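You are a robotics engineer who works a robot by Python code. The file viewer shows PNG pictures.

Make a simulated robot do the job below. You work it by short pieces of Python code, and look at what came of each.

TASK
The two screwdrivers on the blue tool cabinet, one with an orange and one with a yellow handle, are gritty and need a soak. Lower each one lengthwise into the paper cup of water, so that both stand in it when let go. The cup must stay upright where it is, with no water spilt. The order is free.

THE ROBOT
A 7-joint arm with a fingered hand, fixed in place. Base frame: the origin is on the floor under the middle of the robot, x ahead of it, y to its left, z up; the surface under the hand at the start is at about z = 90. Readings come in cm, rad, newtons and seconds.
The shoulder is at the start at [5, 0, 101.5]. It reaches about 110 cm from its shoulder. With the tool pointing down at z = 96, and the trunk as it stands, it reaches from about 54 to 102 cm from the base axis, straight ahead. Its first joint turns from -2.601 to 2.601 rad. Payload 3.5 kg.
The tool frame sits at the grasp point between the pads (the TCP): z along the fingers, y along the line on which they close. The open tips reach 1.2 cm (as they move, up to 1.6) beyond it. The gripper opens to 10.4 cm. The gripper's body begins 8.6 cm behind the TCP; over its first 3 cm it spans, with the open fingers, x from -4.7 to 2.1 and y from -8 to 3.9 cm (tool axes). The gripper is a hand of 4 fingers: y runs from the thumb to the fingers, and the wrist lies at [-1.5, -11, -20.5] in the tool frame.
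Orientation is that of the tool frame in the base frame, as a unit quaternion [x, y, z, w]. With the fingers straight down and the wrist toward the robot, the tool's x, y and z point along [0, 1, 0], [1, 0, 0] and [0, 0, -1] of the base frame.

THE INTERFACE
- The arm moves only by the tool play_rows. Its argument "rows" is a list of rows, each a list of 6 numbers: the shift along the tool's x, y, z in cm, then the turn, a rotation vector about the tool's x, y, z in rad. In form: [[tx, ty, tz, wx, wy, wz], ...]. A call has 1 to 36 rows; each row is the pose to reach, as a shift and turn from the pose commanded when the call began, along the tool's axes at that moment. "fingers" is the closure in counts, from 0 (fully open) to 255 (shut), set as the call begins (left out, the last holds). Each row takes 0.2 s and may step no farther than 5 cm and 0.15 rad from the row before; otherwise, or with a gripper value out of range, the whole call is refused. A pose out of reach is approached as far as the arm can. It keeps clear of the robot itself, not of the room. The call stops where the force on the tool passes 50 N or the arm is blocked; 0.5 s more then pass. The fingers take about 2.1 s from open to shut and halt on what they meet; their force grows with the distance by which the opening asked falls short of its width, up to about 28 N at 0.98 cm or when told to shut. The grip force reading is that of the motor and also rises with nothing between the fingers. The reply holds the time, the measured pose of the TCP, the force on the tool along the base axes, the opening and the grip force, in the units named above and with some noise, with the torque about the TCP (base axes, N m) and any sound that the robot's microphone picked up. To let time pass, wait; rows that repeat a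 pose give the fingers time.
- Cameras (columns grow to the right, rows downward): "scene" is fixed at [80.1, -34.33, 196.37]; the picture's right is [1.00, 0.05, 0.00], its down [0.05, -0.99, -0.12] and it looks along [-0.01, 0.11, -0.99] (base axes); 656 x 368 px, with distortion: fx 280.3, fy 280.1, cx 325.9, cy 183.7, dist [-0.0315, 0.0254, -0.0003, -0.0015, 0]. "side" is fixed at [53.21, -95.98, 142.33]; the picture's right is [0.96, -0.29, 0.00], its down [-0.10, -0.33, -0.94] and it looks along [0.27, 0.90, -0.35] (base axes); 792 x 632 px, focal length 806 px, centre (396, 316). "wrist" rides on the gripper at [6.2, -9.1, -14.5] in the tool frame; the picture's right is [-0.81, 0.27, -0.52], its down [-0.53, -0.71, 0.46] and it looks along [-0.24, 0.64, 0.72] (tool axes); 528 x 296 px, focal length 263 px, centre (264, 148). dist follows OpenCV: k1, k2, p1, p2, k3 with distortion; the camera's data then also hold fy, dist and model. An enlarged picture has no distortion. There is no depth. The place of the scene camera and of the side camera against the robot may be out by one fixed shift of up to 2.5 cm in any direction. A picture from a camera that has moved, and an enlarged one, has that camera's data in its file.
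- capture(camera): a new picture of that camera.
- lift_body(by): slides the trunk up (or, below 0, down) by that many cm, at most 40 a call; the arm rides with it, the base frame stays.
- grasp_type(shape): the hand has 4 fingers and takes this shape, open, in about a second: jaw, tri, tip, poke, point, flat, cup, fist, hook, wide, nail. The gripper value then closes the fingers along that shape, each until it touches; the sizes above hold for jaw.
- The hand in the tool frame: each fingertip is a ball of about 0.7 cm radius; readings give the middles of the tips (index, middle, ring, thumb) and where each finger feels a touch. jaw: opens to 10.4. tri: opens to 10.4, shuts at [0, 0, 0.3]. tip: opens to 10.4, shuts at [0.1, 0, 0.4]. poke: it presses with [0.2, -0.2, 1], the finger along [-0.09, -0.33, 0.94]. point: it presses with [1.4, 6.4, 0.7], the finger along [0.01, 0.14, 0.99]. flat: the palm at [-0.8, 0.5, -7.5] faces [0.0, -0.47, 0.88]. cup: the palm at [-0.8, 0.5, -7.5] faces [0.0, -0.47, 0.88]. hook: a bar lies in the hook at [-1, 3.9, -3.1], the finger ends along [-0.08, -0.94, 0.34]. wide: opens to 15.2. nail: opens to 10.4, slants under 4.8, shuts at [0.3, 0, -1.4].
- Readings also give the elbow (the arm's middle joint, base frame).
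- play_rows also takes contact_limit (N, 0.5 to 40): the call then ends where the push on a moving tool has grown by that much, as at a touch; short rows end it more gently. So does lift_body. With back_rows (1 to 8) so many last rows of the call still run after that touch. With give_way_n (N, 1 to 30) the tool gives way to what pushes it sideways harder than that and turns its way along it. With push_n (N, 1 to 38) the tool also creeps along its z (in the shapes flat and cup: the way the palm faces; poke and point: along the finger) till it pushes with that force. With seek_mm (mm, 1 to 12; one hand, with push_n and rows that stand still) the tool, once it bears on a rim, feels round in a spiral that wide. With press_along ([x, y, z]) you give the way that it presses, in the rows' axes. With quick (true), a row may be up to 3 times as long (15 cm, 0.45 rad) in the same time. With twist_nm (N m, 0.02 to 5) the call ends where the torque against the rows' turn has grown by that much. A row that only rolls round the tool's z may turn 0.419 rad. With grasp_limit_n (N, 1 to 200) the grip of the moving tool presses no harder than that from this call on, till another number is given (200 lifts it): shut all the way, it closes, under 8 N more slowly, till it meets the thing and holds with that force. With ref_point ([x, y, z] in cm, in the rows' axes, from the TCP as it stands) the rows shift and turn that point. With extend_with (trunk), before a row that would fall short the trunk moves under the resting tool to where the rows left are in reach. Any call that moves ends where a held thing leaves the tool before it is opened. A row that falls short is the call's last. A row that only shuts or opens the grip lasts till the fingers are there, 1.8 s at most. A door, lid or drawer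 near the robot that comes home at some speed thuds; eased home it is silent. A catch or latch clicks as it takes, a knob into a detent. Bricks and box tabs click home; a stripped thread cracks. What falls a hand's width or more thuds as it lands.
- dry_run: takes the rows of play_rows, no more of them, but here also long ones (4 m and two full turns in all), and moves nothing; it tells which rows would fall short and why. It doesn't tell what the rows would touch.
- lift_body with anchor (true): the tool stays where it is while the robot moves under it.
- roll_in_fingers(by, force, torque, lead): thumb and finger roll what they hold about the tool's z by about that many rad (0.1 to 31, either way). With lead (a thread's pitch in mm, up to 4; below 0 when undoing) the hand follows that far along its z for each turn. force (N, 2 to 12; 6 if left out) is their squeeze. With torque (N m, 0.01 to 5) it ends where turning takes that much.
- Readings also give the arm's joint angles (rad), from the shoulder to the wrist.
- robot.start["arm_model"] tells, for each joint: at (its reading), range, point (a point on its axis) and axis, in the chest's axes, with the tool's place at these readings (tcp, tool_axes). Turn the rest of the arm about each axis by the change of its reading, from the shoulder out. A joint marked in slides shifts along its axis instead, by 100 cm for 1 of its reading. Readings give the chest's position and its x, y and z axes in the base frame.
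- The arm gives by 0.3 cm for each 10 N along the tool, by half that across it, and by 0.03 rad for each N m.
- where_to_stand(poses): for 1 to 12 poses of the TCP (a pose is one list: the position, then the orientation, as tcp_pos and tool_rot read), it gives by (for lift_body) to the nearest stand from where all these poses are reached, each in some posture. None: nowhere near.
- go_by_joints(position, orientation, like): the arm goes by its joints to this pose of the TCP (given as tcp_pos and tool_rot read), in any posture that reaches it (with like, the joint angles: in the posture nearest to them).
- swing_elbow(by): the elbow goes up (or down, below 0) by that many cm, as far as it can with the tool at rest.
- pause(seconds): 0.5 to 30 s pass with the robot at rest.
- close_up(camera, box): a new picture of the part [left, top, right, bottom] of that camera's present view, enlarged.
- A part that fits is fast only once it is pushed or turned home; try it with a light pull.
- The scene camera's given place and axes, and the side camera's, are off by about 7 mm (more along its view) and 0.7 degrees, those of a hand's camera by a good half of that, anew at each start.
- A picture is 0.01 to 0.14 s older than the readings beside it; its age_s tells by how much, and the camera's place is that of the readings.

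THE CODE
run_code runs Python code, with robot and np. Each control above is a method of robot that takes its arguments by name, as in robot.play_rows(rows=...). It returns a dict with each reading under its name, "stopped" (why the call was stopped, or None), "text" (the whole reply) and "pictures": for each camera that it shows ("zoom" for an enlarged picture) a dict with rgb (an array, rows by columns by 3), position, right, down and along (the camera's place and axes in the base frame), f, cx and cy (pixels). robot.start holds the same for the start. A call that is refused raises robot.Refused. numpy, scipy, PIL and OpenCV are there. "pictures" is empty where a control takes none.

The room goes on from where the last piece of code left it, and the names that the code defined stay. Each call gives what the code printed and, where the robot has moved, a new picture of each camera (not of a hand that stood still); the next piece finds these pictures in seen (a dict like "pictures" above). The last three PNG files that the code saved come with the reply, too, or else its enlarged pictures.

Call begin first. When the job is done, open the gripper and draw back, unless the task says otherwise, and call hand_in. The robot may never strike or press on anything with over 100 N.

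Request:
begin()

```text
The code runs in /workdir/runs/start0.
t: 0.0
tcp_pos: [78.15, 6.24, 134.48]
tool_rot: [0.707, 0.707, 0.0, -0.001]
ft_force: [-0.3, -0.4, -1.1]
moment: [0.02, 0.02, 0.02]
finger_gap: 10.34
grasp_force: 0.1
shape: jaw
fingertips: [[0.56, 5.79, 0.29], [-1.11, 5.89, 0.4], [-2.86, 5.9, 0.04], [0.0, -5.85, 0.2]]
joint angles: [-0.075, 2.281, 0.211, 0.211, -0.045, -1.637, 0.058]
elbow: [59.71, 4.13, 148.61]
trunk travel left (down, up): [-50.0, 21.0]
chest position: [-0.04, -0.09, 101.37]
chest axes: [[1.0, -0.0004, 0.0002], [0.0004, 1.0, -0.0005], [-0.0002, 0.0005, 1.0]]
at 0 s; pictures: scene, wrist, side
```

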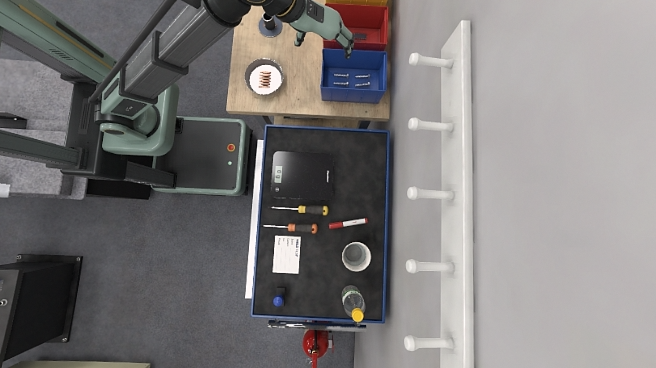

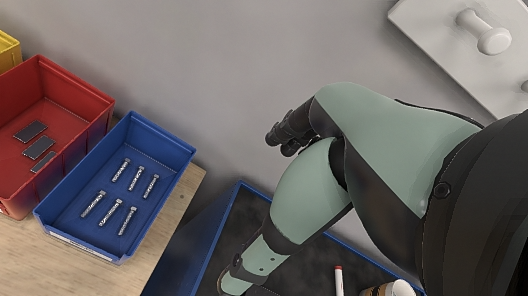

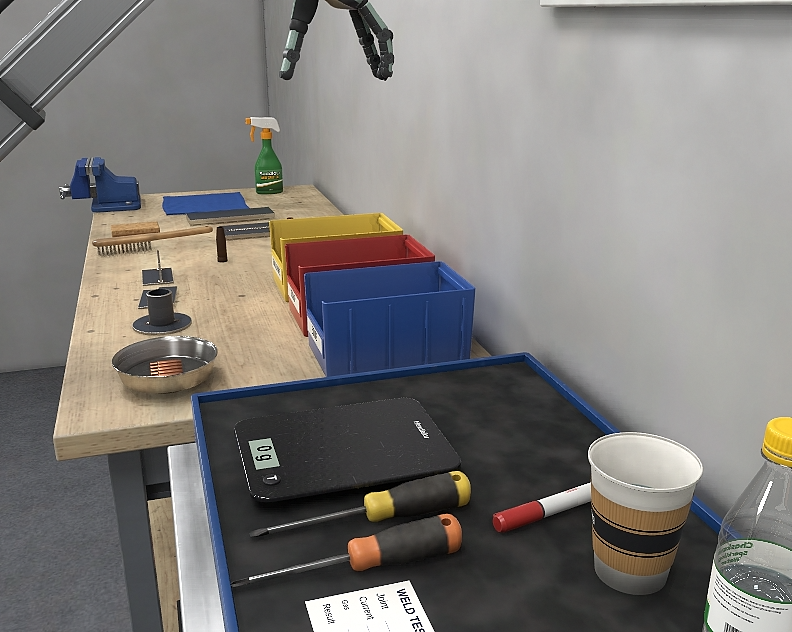

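```python
import numpy as np, json
from PIL import Image
print(robot.start.keys())
for k,v in robot.start.items():
    if k not in('pictures','text'): print(k,v)
for c,p in robot.start['pictures'].items():
    print(c,{k:v for k,v in p.items() if k!='rgb'})
z1=robot.close_up(camera='scene',box=[250,180,400,330])
z2=robot.close_up(camera='side',box=[210,440,490,632])
z3=robot.close_up(camera='side',box=[550,400,792,632])
for z in (z1,z2,z3):
    p=z['pictures']['zoom'];print({k:v for k,v in p.items() if k!='rgb'},p['rgb'].shape)
```

```text
dict_keys(['stopped', 'text', 't', 'tcp_pos', 'tool_rot', 'ft_force', 'moment', 'finger_gap', 'grasp_force', 'shape', 'fingertips', 'joint angles', 'elbow', 'trunk travel left (down, up)', 'chest position', 'chest axes', 'pictures', 'arm_model'])
stopped None
t 0.0
tcp_pos [78.15, 6.24, 134.48]
tool_rot [0.707, 0.707, 0.0, -0.001]
ft_force [-0.3, -0.4, -1.1]
moment [0.02, 0.02, 0.02]
finger_gap 10.34
grasp_force 0.1
shape jaw
fingertips [[0.56, 5.79, 0.29], [-1.11, 5.89, 0.4], [-2.86, 5.9, 0.04], [0.0, -5.85, 0.2]]
joint angles [-0.075, 2.281, 0.211, 0.211, -0.045, -1.637, 0.058]
elbow [59.71, 4.13, 148.61]
trunk travel left (down, up) [-50.0, 21.0]
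chest position [-0.04, -0.09, 101.37]
chest axes [[1.0, -0.0004, 0.0002], [0.0004, 1.0, -0.0005], [-0.0002, 0.0005, 1.0]]
arm_model {'at': [-0.07487, 2.28115, 0.21049, 0.21049, -0.0452, -1.6366, 0.05707], 'range': [[-2.56563, 2.56563], [0.66323, 2.40855], [0.0, 0.24435], [0.0, 0.24435], [-2.86234, 2.86234], [-2.00713, 2.00713], [-3.00197, 3.00197]], 'point': [[5.02, -0.04, -12.94], [5.02, -0.05, 0.06], [42.12, 2.72, 32.04], [59.55, 4.02, 47.07], [59.55, 4.02, 47.07], [67.11, 4.58, 53.59], [71.02, 4.58, 48.4]], 'axis': [[-0.0002, 0.0005, -1.0], [0.0748, -0.9972, -0.0005], [0.7562, 0.0564, 0.6519], [0.7562, 0.0564, 0.6519], [0.7562, 0.0564, 0.6519], [0.0453, -0.9984, 0.0338], [0.6016, 0.0002, -0.7988]], 'slides': [False, False, True, True, False, False, False], 'tcp': [78.15, 6.09, 33.07], 'tool_axes': [[0.0003, 1.0, 0.0005], [1.0, -0.0003, -0.0002], [-0.0002, 0.0005, -1.0]]}
scene {'position': array([ 80.1 , -34.33, 196.37]), 'right': array([0.9989, 0.0477, 0.    ]), 'down': array([ 0.0474, -0.9922, -0.115 ]), 'along': array([-0.0055,  0.1149, -0.9934]), 'f': 280.3, 'cx': 325.9, 'cy': 183.7, 'fy': 280.1, 'dist': array([-0.0315,  0.0254, -0.0003, -0.0015,  0.    ]), 'model': 'radial', 'age_s': 0.041}
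wrist {'position': array([ 69.  ,  12.28, 148.95]), 'right': array([ 0.2743, -0.8099,  0.5184]), 'down': array([-0.7139, -0.5327, -0.4547]), 'along': array([ 0.6444, -0.2454, -0.7242]), 'f': 262.9, 'cx': 264.0, 'cy': 148.0, 'age_s': 0.051}
side {'position': array([ 53.21, -95.98, 142.33]), 'right': array([ 0.9567, -0.2909,  0.    ]), 'down': array([-0.1011, -0.3326, -0.9376]), 'along': array([ 0.2728,  0.8971, -0.3477]), 'f': 805.7, 'cx': 396.0, 'cy': 316.0, 'age_s': 0.046}
{'position': array([ 80.1 , -34.33, 196.37]), 'right': array([0.9989, 0.0477, 0.    ]), 'down': array([ 0.0474, -0.9922, -0.115 ]), 'along': array([-0.0055,  0.1149, -0.9934]), 'f': 690.1, 'cx': 329.7, 'cy': 9.1, 'age_s': 0.041} (373, 656, 3)
{'position': array([ 53.21, -95.98, 142.33]), 'right': array([ 0.9567, -0.2909,  0.    ]), 'down': array([-0.1011, -0.3326, -0.9376]), 'along': array([ 0.2728,  0.8971, -0.3477]), 'f': 2279.0, 'cx': 526.1, 'cy': -261.8, 'age_s': 0.046} (632, 792, 3)
{'position': array([ 53.21, -95.98, 142.33]), 'right': array([ 0.9567, -0.2909,  0.    ]), 'down': array([-0.1011, -0.3326, -0.9376]), 'along': array([ 0.2728,  0.8971, -0.3477]), 'f': 2194.9, 'cx': -286.8, 'cy': -228.8, 'age_s': 0.046} (632, 792, 3)
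at 0 s; pictures: 002_zoom.png, 003_zoom.png, 004_zoom.png
```

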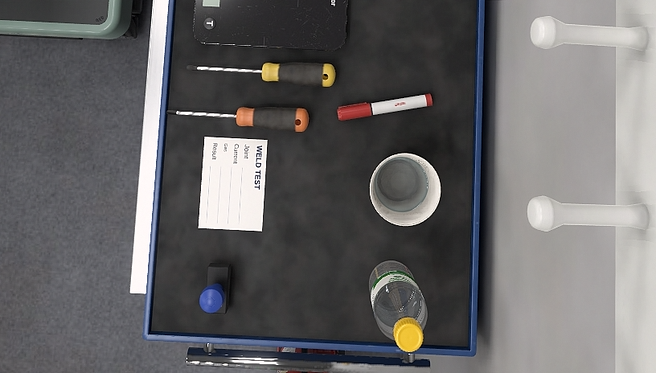

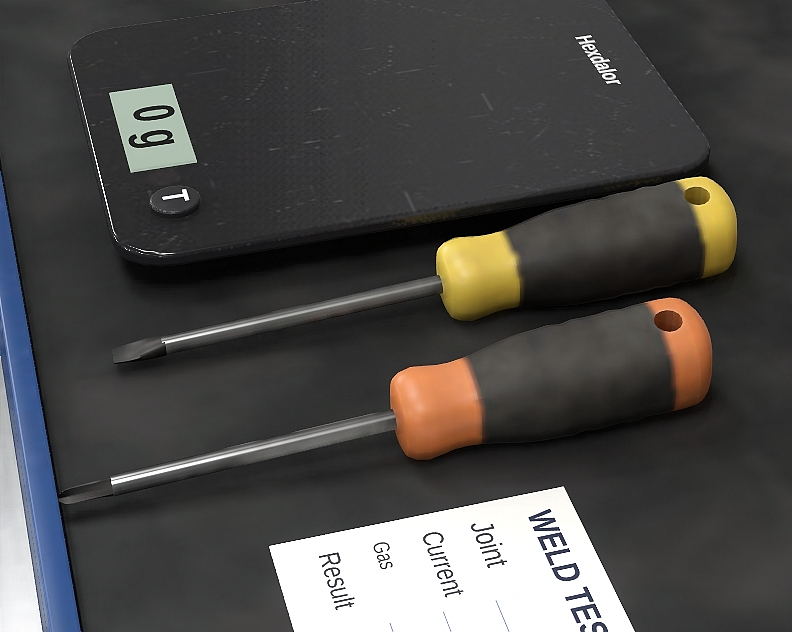

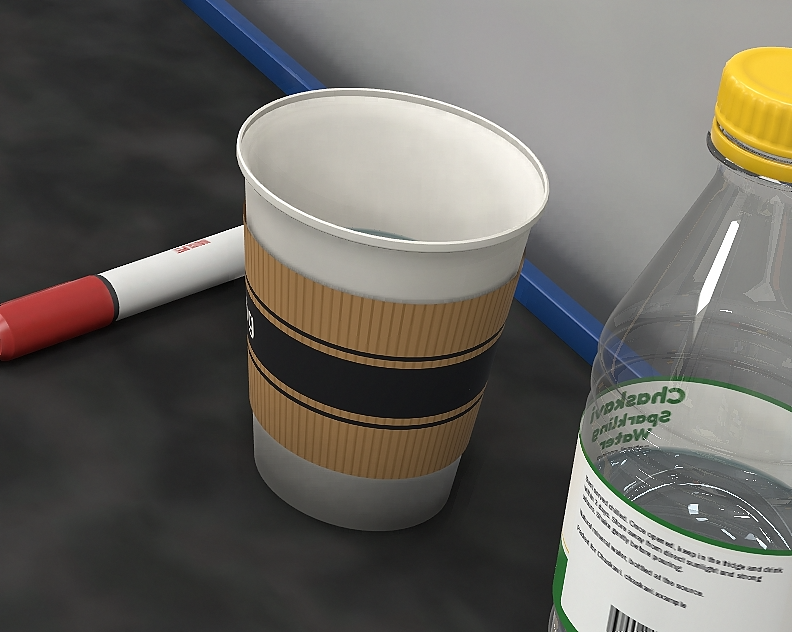

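```python
from scipy.spatial.transform import Rotation as Rot
import cv2
def ray(p,u,v):
    if 'dist' in p and p.get('dist') is not None:
        K=np.array([[p['f'],0,p['cx']],[0,p.get('fy',p['f']),p['cy']],[0,0,1]])
        x,y=cv2.undistortPoints(np.array([[[u,v]]],float),K,np.array(p['dist']))[0,0]
    else:
        x,y=(u-p['cx'])/p['f'],(v-p['cy'])/p['f']
    d=np.array(p['along'])+x*np.array(p['right'])+y*np.array(p['down'])
    return np.array(p['position'],float),d/np.linalg.norm(d)
def onz(p,u,v,z):
    o,d=ray(p,u,v);return o+d*(z-o[2])/d[2]
def tri(*rs):
    A=np.zeros((3,3));b=np.zeros(3)
    for o,d in rs:
        M=np.eye(3)-np.outer(d,d);A+=M;b+=M@o
    X=np.linalg.solve(A,b)
    return X,[round(float(np.linalg.norm(np.cross(X-o,d))),2) for o,d in rs]
def proj(p,X):
    q=np.array(X,float)-p['position']
    x,y=q@p['right']/(q@p['along']),q@p['down']/(q@p['along'])
    if p.get('dist') is not None:
        k1,k2,p1,p2,k3=p['dist'];r2=x*x+y*y;s=1+k1*r2+k2*r2*r2
        x,y=x*s+2*p1*x*y+p2*(r2+2*x*x),y*s+p1*(r2+2*y*y)+2*p2*x*y
    return np.array([p['cx']+p['f']*x,p['cy']+p.get('fy',p['f'])*y])
np.set_printoptions(precision=2,suppress=True)
a,b,c=[z['pictures']['zoom'] for z in (z1,z2,z3)]
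for n,(u1,v1),pp,(u2,v2) in [('ytip',(187,67),b,(113,355)),('yhole',(326,76),b,(697,195)),('yneck',(263,71),b,(440,285)),('otip',(168,112),b,(60,497)),('ohole',(298,122),b,(668,320)),('oneck',(237,116),b,(394,420)),('paper TL',(204,137),b,(270,545)),('paper TR',(267,140),b,(564,487)),('T',(208,24),b,(175,198)),('cup rim',(405,189),c,(393,167)),('cap',(408,335),c,(785,75))]:
    print(n,*tri(ray(a,u1,v1),ray(pp,u2,v2)))
s1=robot.close_up(camera='scene',box=[258,195,340,241])
s2=robot.close_up(camera='scene',box=[315,233,397,279])
s3=robot.close_up(camera='scene',box=[270,0,380,62])
```

```text
ytip [ 59.06 -32.06  97.44] [0.51, 0.51]
yhole [ 79.13 -32.41 100.12] [0.4, 0.4]
yneck [ 70.07 -32.1   98.02] [0.47, 0.47]
otip [ 56.72 -38.55  97.3 ] [0.58, 0.58]
ohole [ 75.62 -38.92 100.04] [0.35, 0.35]
oneck [ 66.82 -38.61  97.93] [0.42, 0.42]
paper TL [ 62.22 -41.85  96.88] [0.38, 0.38]
paper TR [ 71.23 -41.82  96.86] [0.33, 0.33]
T [ 62.05 -25.92  99.19] [0.43, 0.43]
cup rim [ 90.02 -46.25 107.91] [0.11, 0.11]
cap [ 89.79 -60.27 118.28] [0.02, 0.02]
at 0 s; pictures: 005_zoom.png, 006_zoom.png, 007_zoom.png
```

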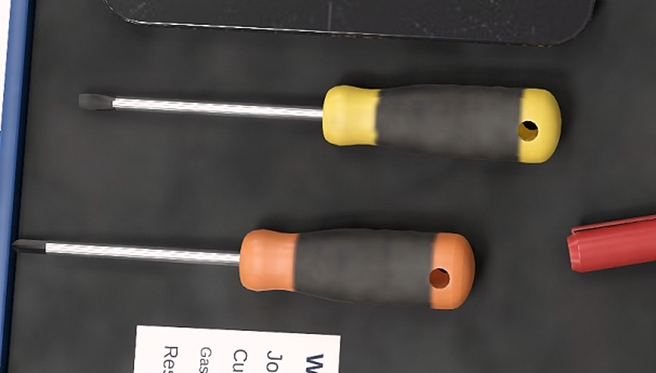

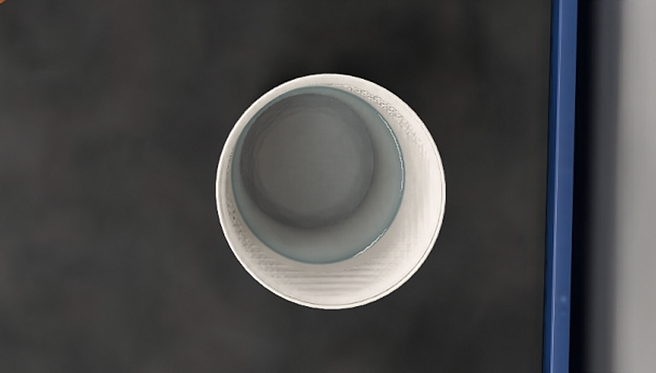

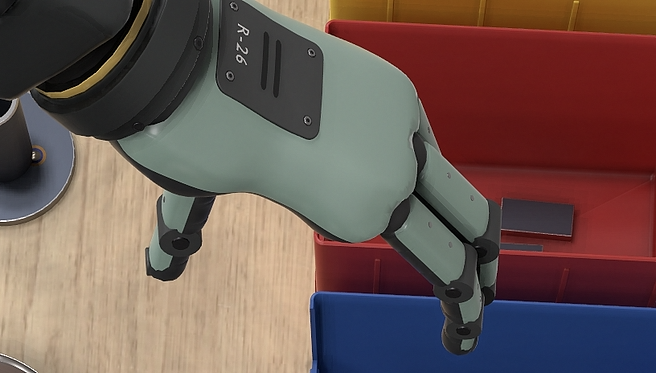

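```python
from scipy.spatial.transform import Slerp
S={'p':np.array(robot.start['tcp_pos'],float),'R':Rot.from_quat(robot.start['tool_rot']),'last':robot.start}
def show(r):
    print({k:r.get(k) for k in ('stopped','t','tcp_pos','tool_rot','ft_force','moment','finger_gap','grasp_force','joint angles')})
def sync(r):
    S['p']=np.array(r['tcp_pos'],float);S['R']=Rot.from_quat(r['tool_rot']);S['last']=r
def mkrows(poses):
    p0,R0=S['p'],S['R']
    return [list(map(float,np.r_[R0.inv().apply(p-p0),(R0.inv()*R).as_rotvec()])) for p,R in poses]
def interp(p0,R0,p1,R1,step=2.5,rstep=0.08,ease=True):
    d=np.linalg.norm(p1-p0);rv=(R0.inv()*R1).as_rotvec();an=np.linalg.norm(rv)
    n=max(1,int(np.ceil(max(d/step,an/rstep)*(1.3 if ease else 1))))
    ts=np.arange(1,n+1)/n
    if ease and n>3: ts=0.5*ts+0.5*(0.5-0.5*np.cos(np.pi*ts))
    return [(p0+(p1-p0)*t,R0*Rot.from_rotvec(rv*t)) for t in ts]
def play(poses,**kw):
    r=None
    for i in range(0,len(poses),36):
        ch=poses[i:i+36]
        r=robot.play_rows(rows=mkrows(ch),**kw);S['last']=r
        e=np.linalg.norm(np.array(r['tcp_pos'])-ch[-1][0])
        if r['stopped'] or e>0.8:
            print('STOP/short',r['stopped'],round(e,2));print(r['text']);sync(r);return r
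        S['p'],S['R']=np.array(ch[-1][0],float),ch[-1][1]
    return r
def move(p=None,R=None,step=2.5,rstep=0.08,ease=True,**kw):
    p=S['p'] if p is None else np.array(p,float);R=S['R'] if R is None else R
    return play(interp(S['p'],S['R'],p,R,step,rstep,ease),**kw)
def dry(poses):
    r=robot.dry_run(rows=mkrows(poses));print(r['text'])
AM=robot.start['arm_model']
def fk(q,chest=(-0.04,-0.09,101.37)):
    R=Rot.identity();t=np.zeros(3);pts=[]
    for i in range(7):
        ax=np.array(AM['axis'][i]);pt=np.array(AM['point'][i]);dq=q[i]-AM['at'][i]
        pts.append(R.apply(pt)+t+chest)
        if AM['slides'][i]: t=t+R.apply(ax*100*dq)
        else:
            Ri=Rot.from_rotvec(ax/np.linalg.norm(ax)*dq);t=t+R.apply(pt-Ri.apply(pt));R=R*Ri
    return R.apply(AM['tcp'])+t+chest,R*Rot.from_matrix(np.array(AM['tool_axes']).T),pts
from scipy.optimize import least_squares
def ik(p,R,q0,chest):
    def f(x):
        q=[x[0],x[1],x[2],x[2],x[3],x[4],x[5]];pp,RR,_=fk(q,np.array(chest))
        return np.r_[pp-p,20*(RR.inv()*R).as_rotvec()]
    x=least_squares(f,[q0[0],q0[1],q0[2],q0[4],q0[5],q0[6]]).x
    return np.array([x[0],x[1],x[2],x[2],x[3],x[4],x[5]])
RA=Rot.from_quat([1,0,0,0])
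def Rplace(yaw,lean_dir,lean):
    # screwdriver axis (tool x) up, fingers toward azimuth yaw, then leaned toward azimuth lean_dir
    R=Rot.from_euler('z',yaw,degrees=True)*Rot.from_euler('y',-90,degrees=True)*RA
    d=np.array([np.cos(np.radians(lean_dir)),np.sin(np.radians(lean_dir)),0])
    return Rot.from_rotvec(np.cross([0,0,1],d)*np.radians(lean))*R
for cz in (101.4,116.4):
    q=np.array(robot.start['joint angles']);print('chest',cz)
    p0,R0=S['p'],S['R']
    for p,R in [((74,-38,120),RA),((73,-38.8,98.5),RA),((73,-38.8,125),RA),((76,-40,130),Rplace(-20,0,0)),((90,-46,130),Rplace(-20,0,0)),((90,-46,114),Rplace(-20,0,0)),((93,-44,113),Rplace(-20,35,20)),((87,-48,113),Rplace(-20,215,20))]:
        p=np.array(p,float)
        for pp,RR in interp(p0,R0,p,R,8,0.3,False): q=ik(pp,RR,q,(0,0,cz))
        p0,R0=p,R
        print(p,q,'wrist',fk(q,np.array([0,0,cz]))[2][5])
dry(interp(S['p'],S['R'],np.array([74,-38,120.]),RA))
```

```text
chest 101.4
[ 74. -38. 120.] [ 0.38  2.06  0.21  0.21 -0.6  -1.75  0.98] wrist [ 72.5  -26.96 140.52]
[ 73.  -38.8  98.5] [ 0.39  1.81  0.17  0.17 -0.59 -1.53  1.11] wrist [ 71.5  -27.76 119.02]
[ 73.  -38.8 125. ] [ 0.39  2.12  0.22  0.22 -0.61 -1.79  0.94] wrist [ 71.5  -27.76 145.52]
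[ 76. -40. 130.] [ 0.39  2.    0.13  0.13 -1.04 -0.73  2.47] wrist [ 60.5  -22.61 128.49]
[ 90. -46. 130.] [ 0.39  1.92  0.2   0.2  -1.12 -0.69  2.58] wrist [ 74.5  -28.61 128.49]
[ 90. -46. 114.] [ 0.39  1.72  0.18  0.18 -1.36 -0.62  2.89] wrist [ 74.49 -28.61 112.49]
[ 93. -44. 113.] [ 0.35  1.71  0.19  0.19 -1.4  -0.65  2.57] wrist [ 77.21 -26.81 112.52]
[ 87. -48. 113.] [ 0.42  1.7   0.17  0.17 -1.36 -0.58  3.25] wrist [ 72.05 -30.22 110.65]
chest 116.4
[ 74. -38. 120.] [ 0.38  1.89  0.18  0.18 -0.59 -1.61  1.08] wrist [ 72.5  -26.96 140.52]
[ 73.  -38.8  98.5] [ 0.39  1.61  0.16  0.16 -0.6  -1.37  1.23] wrist [ 71.5  -27.76 119.02]
[ 73.  -38.8 125. ] [ 0.39  1.95  0.19  0.19 -0.59 -1.65  1.03] wrist [ 71.5  -27.76 145.52]
[ 76. -40. 130.] [ 0.39  1.77  0.11  0.11 -1.3  -0.64  2.8 ] wrist [ 60.49 -22.61 128.49]
[ 90. -46. 130.] [ 0.39  1.73  0.18  0.18 -1.35 -0.62  2.87] wrist [ 74.49 -28.61 128.49]
[ 90. -46. 114.] [ 0.39  1.52  0.18  0.18 -1.65 -0.61  3.23] wrist [ 74.49 -28.61 112.49]
[ 93. -44. 113.] [ 0.36  1.52  0.19  0.19 -1.66 -0.64  2.89] wrist [ 77.21 -26.81 112.52]
[ 87. -48. 113.] [ 0.42  1.49  0.17  0.17 -1.67 -0.57  3.62] wrist [ 72.05 -30.22 110.65]
every row is in reach
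fingertips at the last pose, as now bent (base frame): [[74.6, -43.9, 119.8], [72.9, -44.0, 119.7], [71.2, -44.0, 120.1], [74.0, -32.2, 119.9]]
at 0 s; pictures: scene, wrist, side
```

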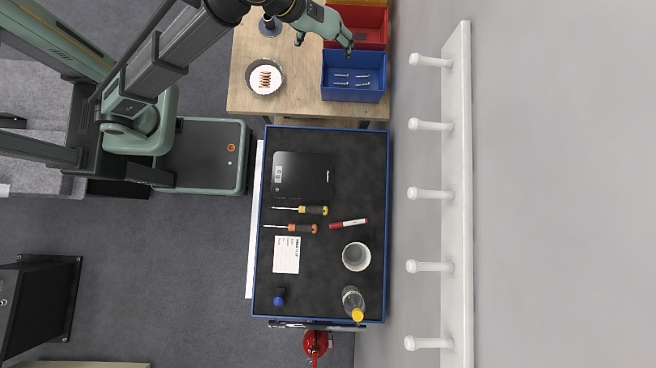

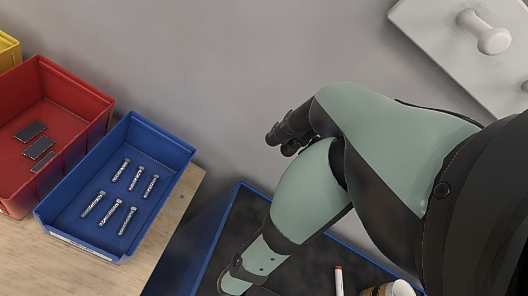

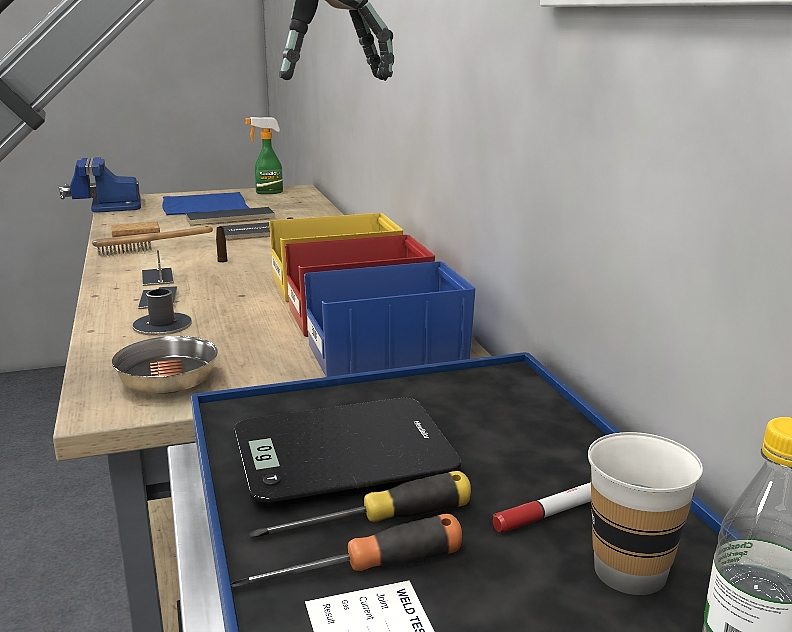

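```python
for cz in (101.4,111.4):
    q=np.array([0.38,2.06,0.21,0.21,2.54,1.75,-2.16]);print('chest',cz)
    p0,R0=np.array((74,-38,120.)),RA
    for p,R in [((74,-38,120),RA),((73,-38.8,98.5),RA),((73,-38.8,125),RA),((76,-40,130),Rplace(-20,0,0)),((90,-46,130),Rplace(-20,0,0)),((90,-46,114),Rplace(-20,0,0)),((93,-44,113),Rplace(-20,35,20)),((87,-48,113),Rplace(-20,215,20))]:
        p=np.array(p,float)
        for pp,RR in interp(p0,R0,p,R,8,0.3,False): q=ik(pp,RR,q,(0,0,cz))
        p0,R0=p,R
        print(p,q,'wrist',fk(q,np.array([0,0,cz]))[2][5])
ch=np.array(robot.start['chest position'])
qs=np.array(robot.start['joint angles'])
qa=np.array([0.25,2.15,0.09,0.09,-0.045,-0.4,0.06])
qb=np.array([0.25,2.15,0.09,0.09,2.2,0.5,-1.7])
for t in np.linspace(0,1,6): print('a',fk(qs+(qa-qs)*t,ch)[0])
for t in np.linspace(0,1,6): print('b',fk(qa+(qb-qa)*t,ch)[0])
posesA=[fk(qs+(qa-qs)*t,ch)[:2] for t in np.linspace(0,1,19)[1:]]
dry(posesA)
```

```text
chest 101.4
[ 74. -38. 120.] [ 0.38  2.06  0.21  0.21  2.54  1.75 -2.16] wrist [ 72.5  -26.96 140.52]
[ 73.  -38.8  98.5] [ 0.39  1.81  0.17  0.17  2.55  1.54 -2.03] wrist [ 71.5  -27.76 119.02]
[ 73.  -38.8 125. ] [ 0.39  2.12  0.22  0.22  2.54  1.79 -2.2 ] wrist [ 71.5  -27.76 145.52]
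[ 76. -40. 130.] [ 0.39  2.    0.13  0.13  2.1   0.73 -0.67] wrist [ 60.5  -22.61 128.5 ]
[ 90. -46. 130.] [ 0.39  1.92  0.2   0.2   2.03  0.69 -0.56] wrist [ 74.5  -28.61 128.5 ]
[ 90. -46. 114.] [ 0.39  1.72  0.18  0.18  1.78  0.62 -0.25] wrist [ 74.5 -28.6 112.5]
[ 93. -44. 113.] [ 0.35  1.71  0.19  0.19  1.74  0.65 -0.57] wrist [ 77.21 -26.81 112.52]
[ 87. -48. 113.] [0.42 1.7  0.17 0.17 1.78 0.58 0.1 ] wrist [ 72.05 -30.22 110.66]
chest 111.4
[ 74. -38. 120.] [ 0.38  1.95  0.19  0.19  2.55  1.66 -2.09] wrist [ 72.5  -26.96 140.52]
[ 73.  -38.8  98.5] [ 0.39  1.68  0.16  0.16  2.55  1.42 -1.95] wrist [ 71.5  -27.76 119.02]
[ 73.  -38.8 125. ] [ 0.39  2.01  0.2   0.2   2.55  1.7  -2.14] wrist [ 71.5  -27.76 145.52]
[ 76. -40. 130.] [ 0.39  1.85  0.11  0.11  1.94  0.66 -0.46] wrist [ 60.5  -22.61 128.5 ]
[ 90. -46. 130.] [ 0.39  1.79  0.19  0.19  1.88  0.64 -0.38] wrist [ 74.5 -28.6 128.5]
[ 90. -46. 114.] [ 0.39  1.59  0.18  0.18  1.59  0.6  -0.02] wrist [ 74.5 -28.6 112.5]
[ 93. -44. 113.] [ 0.35  1.59  0.18  0.18  1.57  0.64 -0.36] wrist [ 77.21 -26.81 112.52]
[ 87. -48. 113.] [0.42 1.56 0.17 0.17 1.58 0.57 0.35] wrist [ 72.05 -30.22 110.66]
a [ 78.18   6.02 134.49]
a [ 80.28   1.25 132.71]
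a [ 81.13  -3.65 131.95]
a [ 80.55  -8.46 132.02]
a [ 78.48 -12.93 132.73]
a [ 74.9  -16.81 133.83]
b [ 74.9  -16.81 133.83]
b [ 74.71 -14.01 138.41]
b [ 73.28 -14.61 142.54]
b [ 71.82 -17.88 144.16]
b [ 71.34 -21.71 142.18]
b [ 72.09 -23.5  136.99]
every row is in reach
fingertips at the last pose, as now bent (base frame): [[77.8, -17.2, 139.0], [77.5, -18.8, 139.0], [76.7, -20.4, 139.1], [72.5, -16.1, 128.5]]
at 0 s; pictures: scene, wrist, side
```

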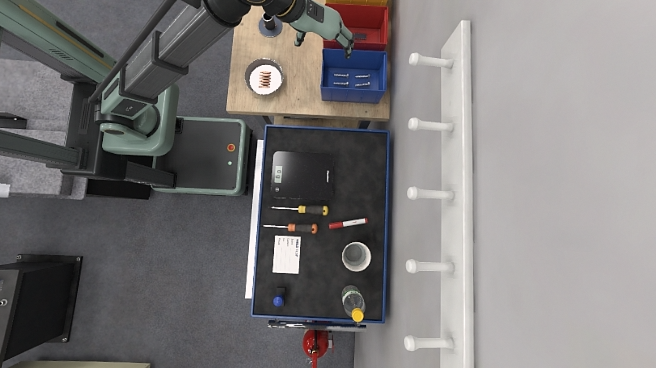

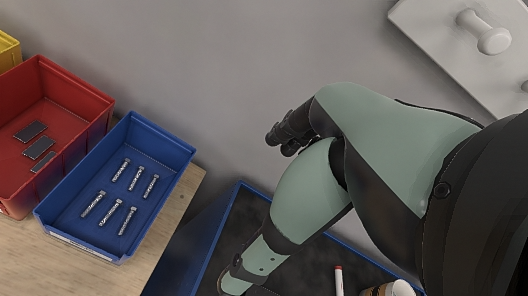

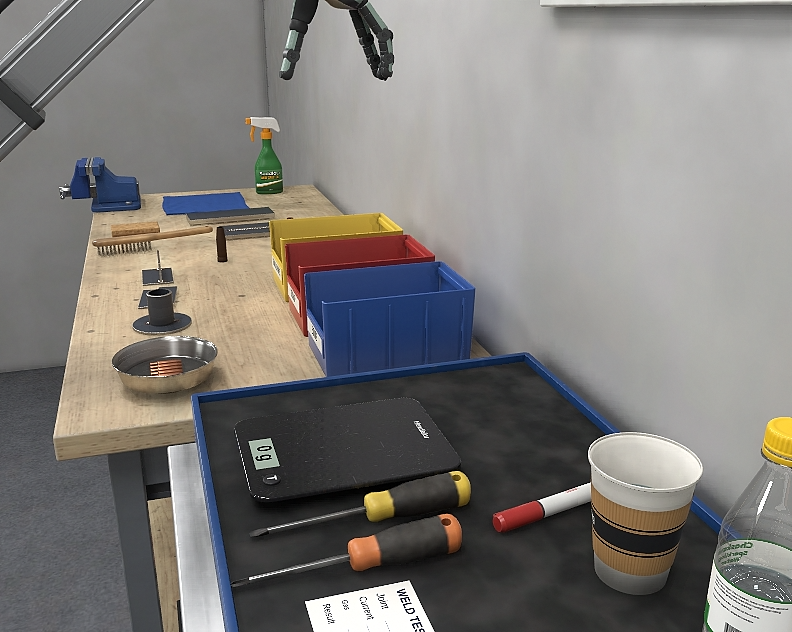

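```python
r=play(posesA);show(r)
pb,Rb,_=fk(qb,np.array(r['chest position']))
r=robot.go_by_joints(position=list(map(float,pb)),orientation=list(map(float,Rb.as_quat())),like=list(map(float,qb)))
sync(r);print(r['text'])
```

```text
{'stopped': None, 't': 4.3, 'tcp_pos': [74.79, -16.95, 133.88], 'tool_rot': [0.678, 0.514, 0.328, 0.411], 'ft_force': [0.5, 1.1, -0.3], 'moment': [-0.04, -0.01, 0.03], 'finger_gap': 10.38, 'grasp_force': 0.1, 'joint angles': [0.257, 2.149, 0.089, 0.089, -0.021, -0.396, 0.04]}
t: 7.5
tcp_pos: [71.92, -23.42, 136.91]
tool_rot: [0.755, 0.248, 0.508, 0.332]
ft_force: [-0.7, 0.4, -0.1]
moment: [-0.01, 0.0, -0.02]
finger_gap: 10.38
grasp_force: 0.1
shape: jaw
fingertips: [[0.56, 5.79, 0.29], [-1.11, 5.89, 0.4], [-2.86, 5.9, 0.04], [0.0, -5.85, 0.2]]
joint angles: [0.253, 2.149, 0.089, 0.089, 2.203, 0.499, -1.7]
elbow: [43.94, -10.0, 127.51]
trunk travel left (down, up): [-50.0, 21.0]
chest position: [-0.06, -0.12, 101.37]
chest axes: [[1.0, 0.0, 0.0004], [0.0, 1.0, -0.0002], [-0.0004, 0.0002, 1.0]]
at 8 s; pictures: scene, wrist, side
```

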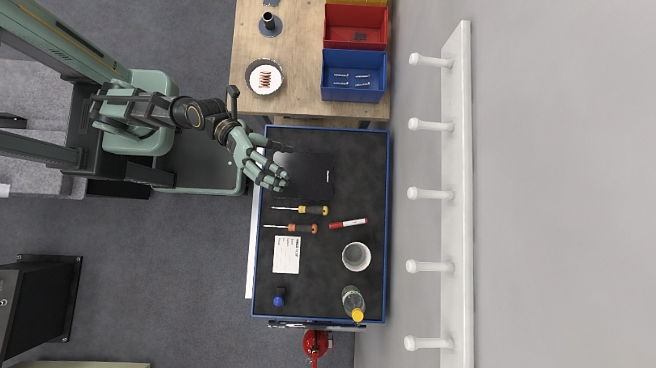

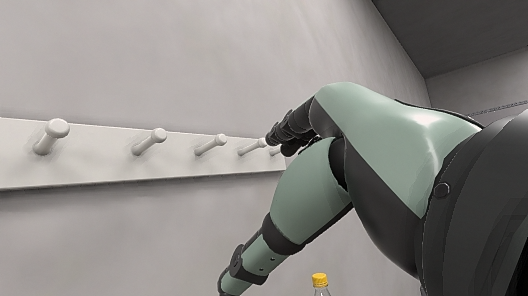

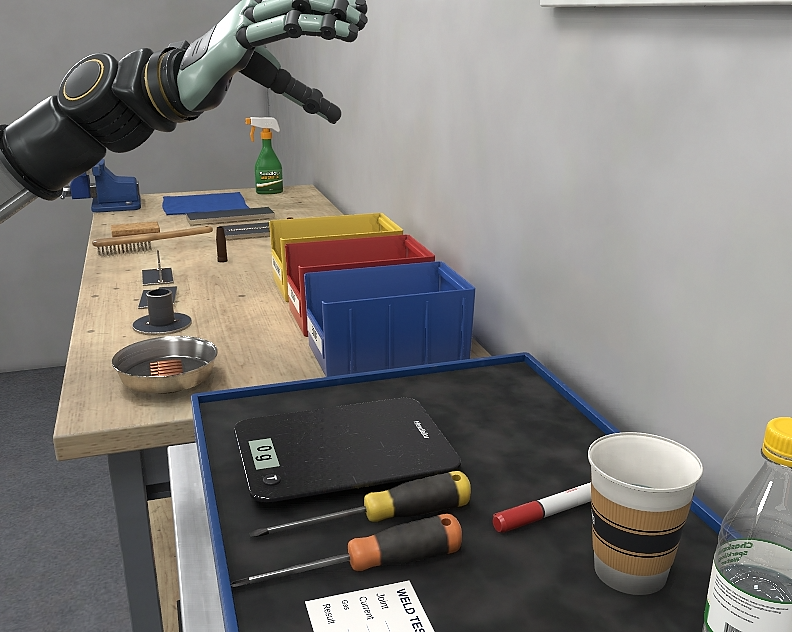

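```python
def check(poses,q=None):
    q=np.array(S['last']['joint angles']) if q is None else q
    ch=S['last']['chest position'];Q=[];W=[]
    for p,R in poses:
        q=ik(p,R,q,ch);Q.append(q);W.append(fk(q,np.array(ch))[2][5])
    Q=np.array(Q);print('qmin',Q.min(0),'qmax',Q.max(0),'maxstep',np.abs(np.diff(Q,axis=0)).max(0) if len(Q)>1 else 0,'wrist zmin',np.array(W)[:,2].min())
P=interp(S['p'],S['R'],np.array([74,-33,120.]),RA)
check(P)
r=play(P);show(r)
r=robot.lift_body(by=12,anchor=True);S['last']=r;show(r);print(r['chest position'])
```

```text
qmin [ 0.23  2.07  0.09  0.09  2.23  0.53 -2.12] qmax [ 0.31  2.18  0.21  0.21  2.51  1.8  -1.73] maxstep [0.01 0.01 0.01 0.01 0.03 0.07 0.03] wrist zmin 133.4001088002403
{'stopped': None, 't': 12.7, 'tcp_pos': [74.03, -33.2, 120.17], 'tool_rot': [1.0, 0.001, 0.003, 0.002], 'ft_force': [-0.1, -0.8, -0.1], 'moment': [-0.01, -0.01, 0.01], 'finger_gap': 10.38, 'grasp_force': 0.1, 'joint angles': [0.316, 2.075, 0.206, 0.206, 2.513, 1.789, -2.117]}
{'stopped': None, 't': 15.2, 'tcp_pos': [74.11, -33.26, 120.09], 'tool_rot': [1.0, 0.001, 0.002, 0.002], 'ft_force': [-0.2, -0.5, 0.0], 'moment': [0.01, -0.02, 0.02], 'finger_gap': 10.38, 'grasp_force': 0.0, 'joint angles': [0.316, 1.932, 0.18, 0.18, 2.527, 1.674, -2.033]}
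[-0.02, 0.04, 113.49]
at 15 s; pictures: scene, wrist, side
```

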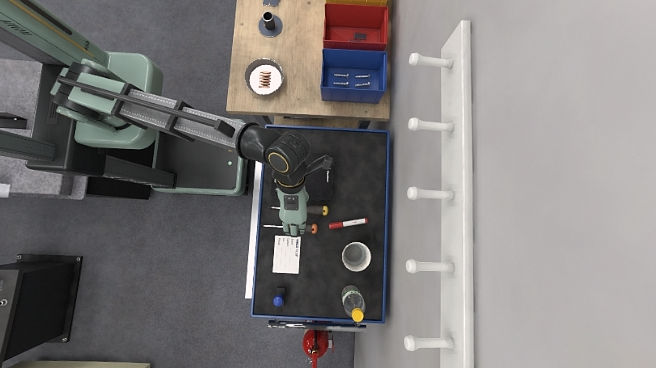

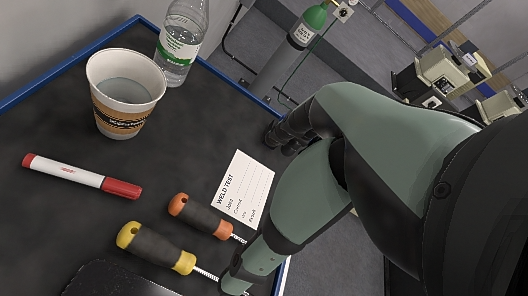

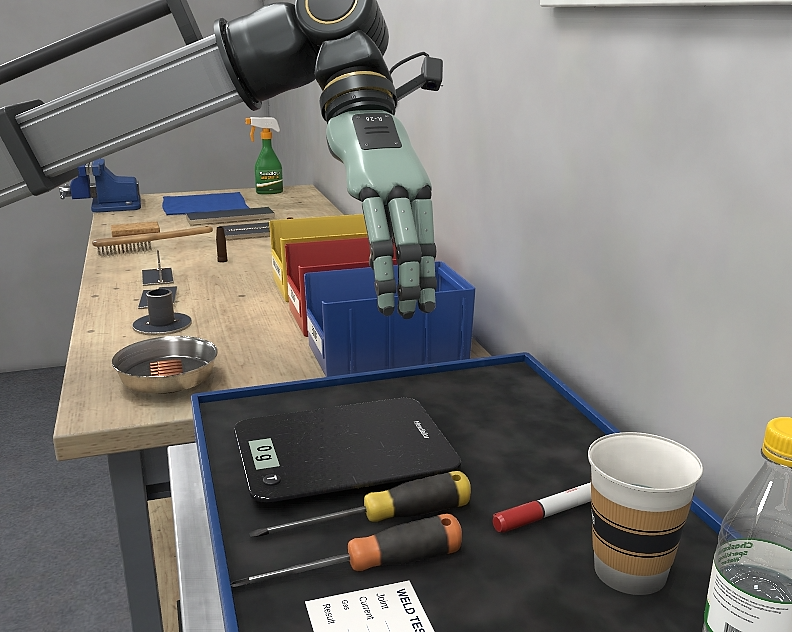

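```python
def zoom(cam,box):
    r=robot.close_up(camera=cam,box=box);p=r['pictures']['zoom'];p['tcp']=r.get('tcp_pos');p['rot']=r.get('tool_rot');return p
def tips(r):
    return np.array(r['tcp_pos'])+Rot.from_quat(r['tool_rot']).apply(np.array(r['fingertips']))
w1a=zoom('wrist',[90,180,290,292])
w1b=zoom('wrist',[0,30,230,160])
f1=zoom('side',[340,230,472,336])
T1=tips(S['last']);print(T1);print([proj(f1,t) for t in T1])
print({k:v for k,v in w1a.items() if k!='rgb'})
for n,X in [('yhole',(79.13,-32.41,100.12)),('ohole',(75.62,-38.92,100.04)),('paperTR',(71.23,-41.82,96.86))]: print(n,proj(w1a,X))
```

```text
[[ 74.68 -39.05 119.83]
 [ 73.01 -39.15 119.71]
 [ 71.26 -39.17 120.06]
 [ 74.1  -27.41 119.87]]
[array([631.81, 512.39]), array([516.99, 535.74]), array([392.49, 524.64]), array([338.83, 265.87])]
{'position': array([ 80.25, -23.99, 134.52]), 'right': array([-0.81, -0.27,  0.52]), 'down': array([-0.53,  0.71, -0.46]), 'along': array([-0.24, -0.65, -0.72]), 'f': 694.1, 'cx': 459.4, 'cy': -84.3, 'age_s': 0.021, 'tcp': None, 'rot': None}
yhole [129.7  151.88]
ohole [266.22  65.1 ]
paperTR [336.97  75.44]
at 15 s; pictures: 018_zoom.png, 019_zoom.png, 020_zoom.png
```

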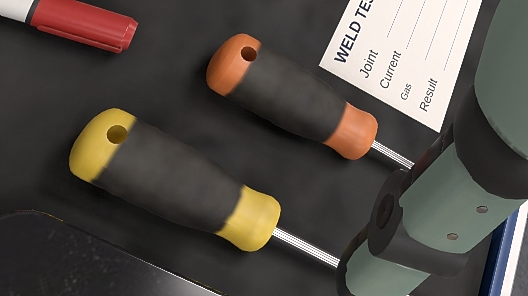

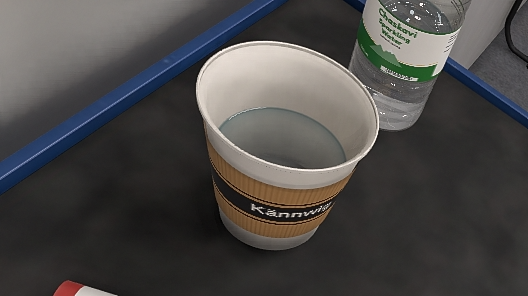

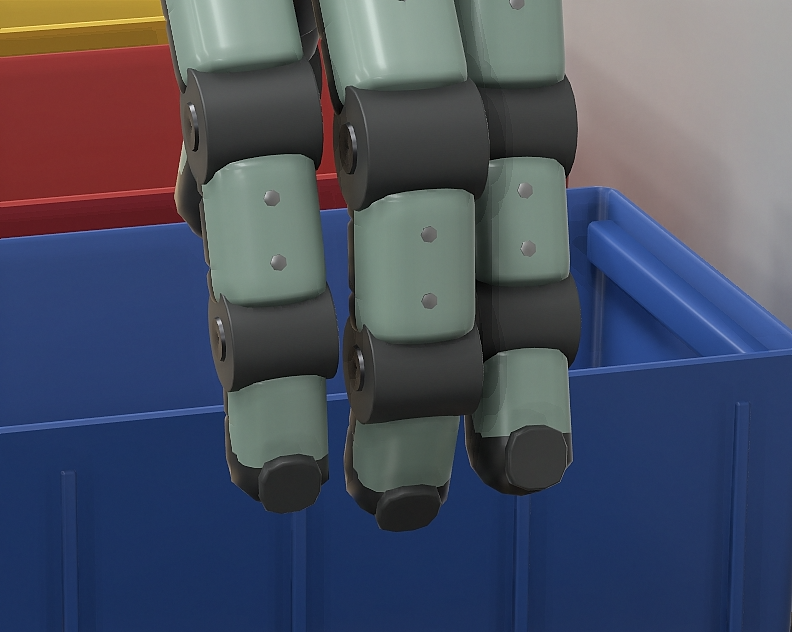

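```python
r=move([66,-45,112],RA);show(r)
w2=robot.capture(camera='wrist')['pictures']['wrist']
T2=tips(r)
def box_around(p,X,w,h):
    u,v=proj(p,X);H,W=p['rgb'].shape[:2]
    l=int(np.clip(u-w/2,0,W-w));t=int(np.clip(v-h/2,0,H-h));return [l,t,l+w,t+h]
sd=robot.start['pictures']['side'];sc=robot.start['pictures']['scene']
sh=np.array([1.4,-0.7,-0.7])
f2=zoom('side',box_around(sd,T2[1]-sh+[0,0,1],132,106))
g2=zoom('scene',box_around(sc,T2[1]-sh+[0,3,0],110,62))
print(T2,[proj(f2,t) for t in T2],[proj(g2,t) for t in T2])
```

```text
{'stopped': None, 't': 17.6, 'tcp_pos': [66.12, -45.06, 112.14], 'tool_rot': [1.0, 0.001, 0.002, 0.002], 'ft_force': [0.1, 0.3, 0.1], 'moment': [0.02, 0.01, 0.02], 'finger_gap': 10.38, 'grasp_force': 0.0, 'joint angles': [0.518, 1.841, 0.155, 0.155, 2.59, 1.492, -2.147]}
[[ 66.69 -50.85 111.88]
 [ 65.02 -50.95 111.76]
 [ 63.27 -50.97 112.11]
 [ 66.11 -39.21 111.92]] [array([673.97, 424.82]), array([535.02, 462.48]), array([383.44, 461.67]), array([385.75, -28.46])] [array([391.7 , 264.86]), array([358.3, 264.9]), array([321.46, 264.8 ]), array([395.62,  26.18])]
at 18 s; pictures: scene, wrist, side, 023_zoom.png, 024_zoom.png
```

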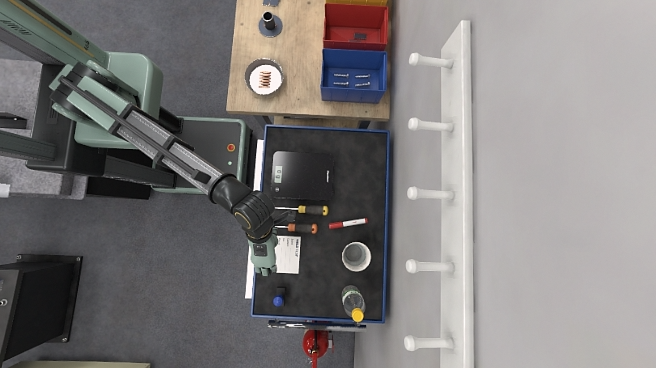

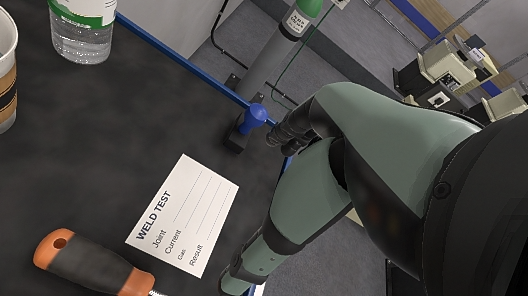

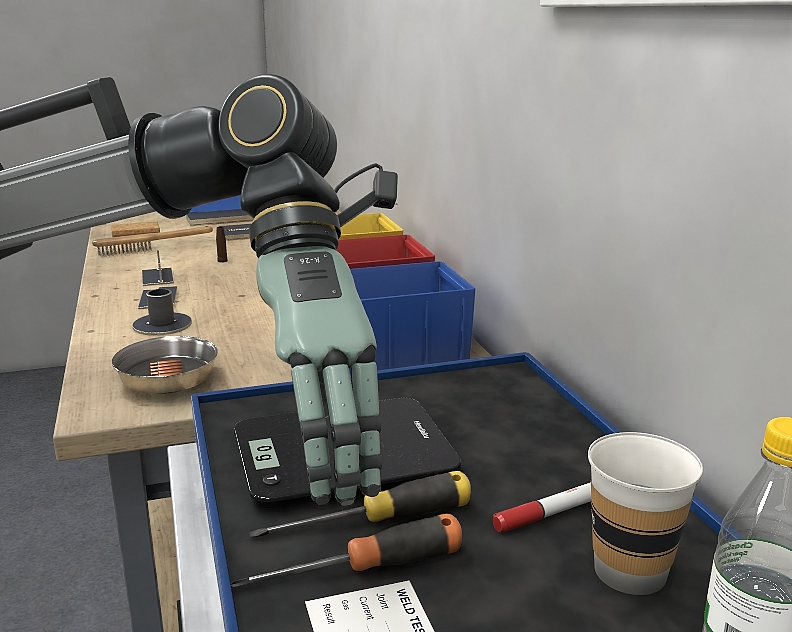

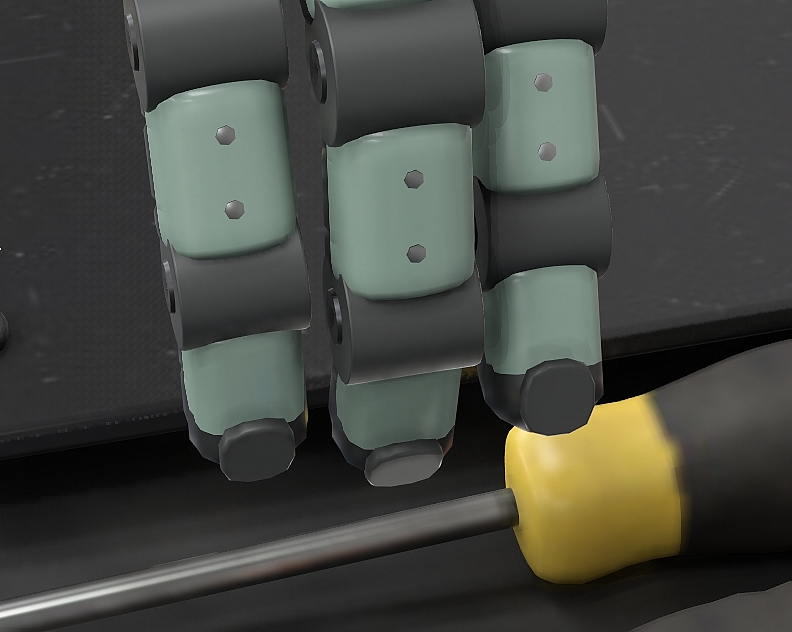

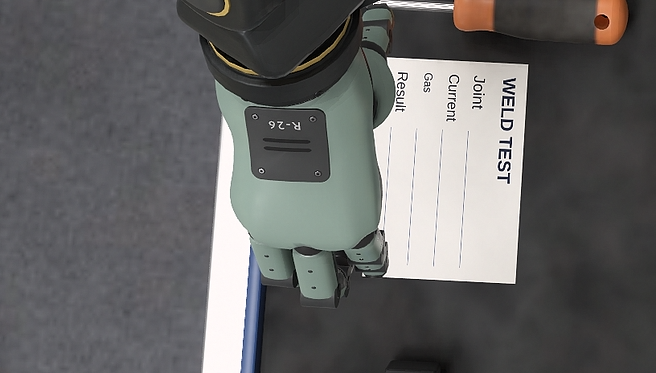

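```python
w2a=zoom('wrist',[10,146,278,296])
r=move([80,-41,122],RA);show(r)
w3=robot.capture(camera='wrist')['pictures']['wrist']
w3a=zoom('wrist',[40,146,308,296])
w3b=zoom('wrist',[40,50,280,185])
for n,p in (('w2a',w2a),('w3a',w3a),('w3b',w3b)): Image.fromarray(p['rgb']).resize((1056,592),Image.LANCZOS).save(n+'.png')
```

```text
{'stopped': None, 't': 20.0, 'tcp_pos': [79.89, -41.26, 121.98], 'tool_rot': [1.0, 0.001, 0.002, 0.002], 'ft_force': [0.2, -0.1, -1.2], 'moment': [0.0, -0.04, -0.01], 'finger_gap': 10.38, 'grasp_force': 0.0, 'joint angles': [0.389, 1.92, 0.222, 0.222, 2.548, 1.625, -2.084]}
at 20 s; pictures: scene, wrist, side, w2a.png, w3a.png, w3b.png
```

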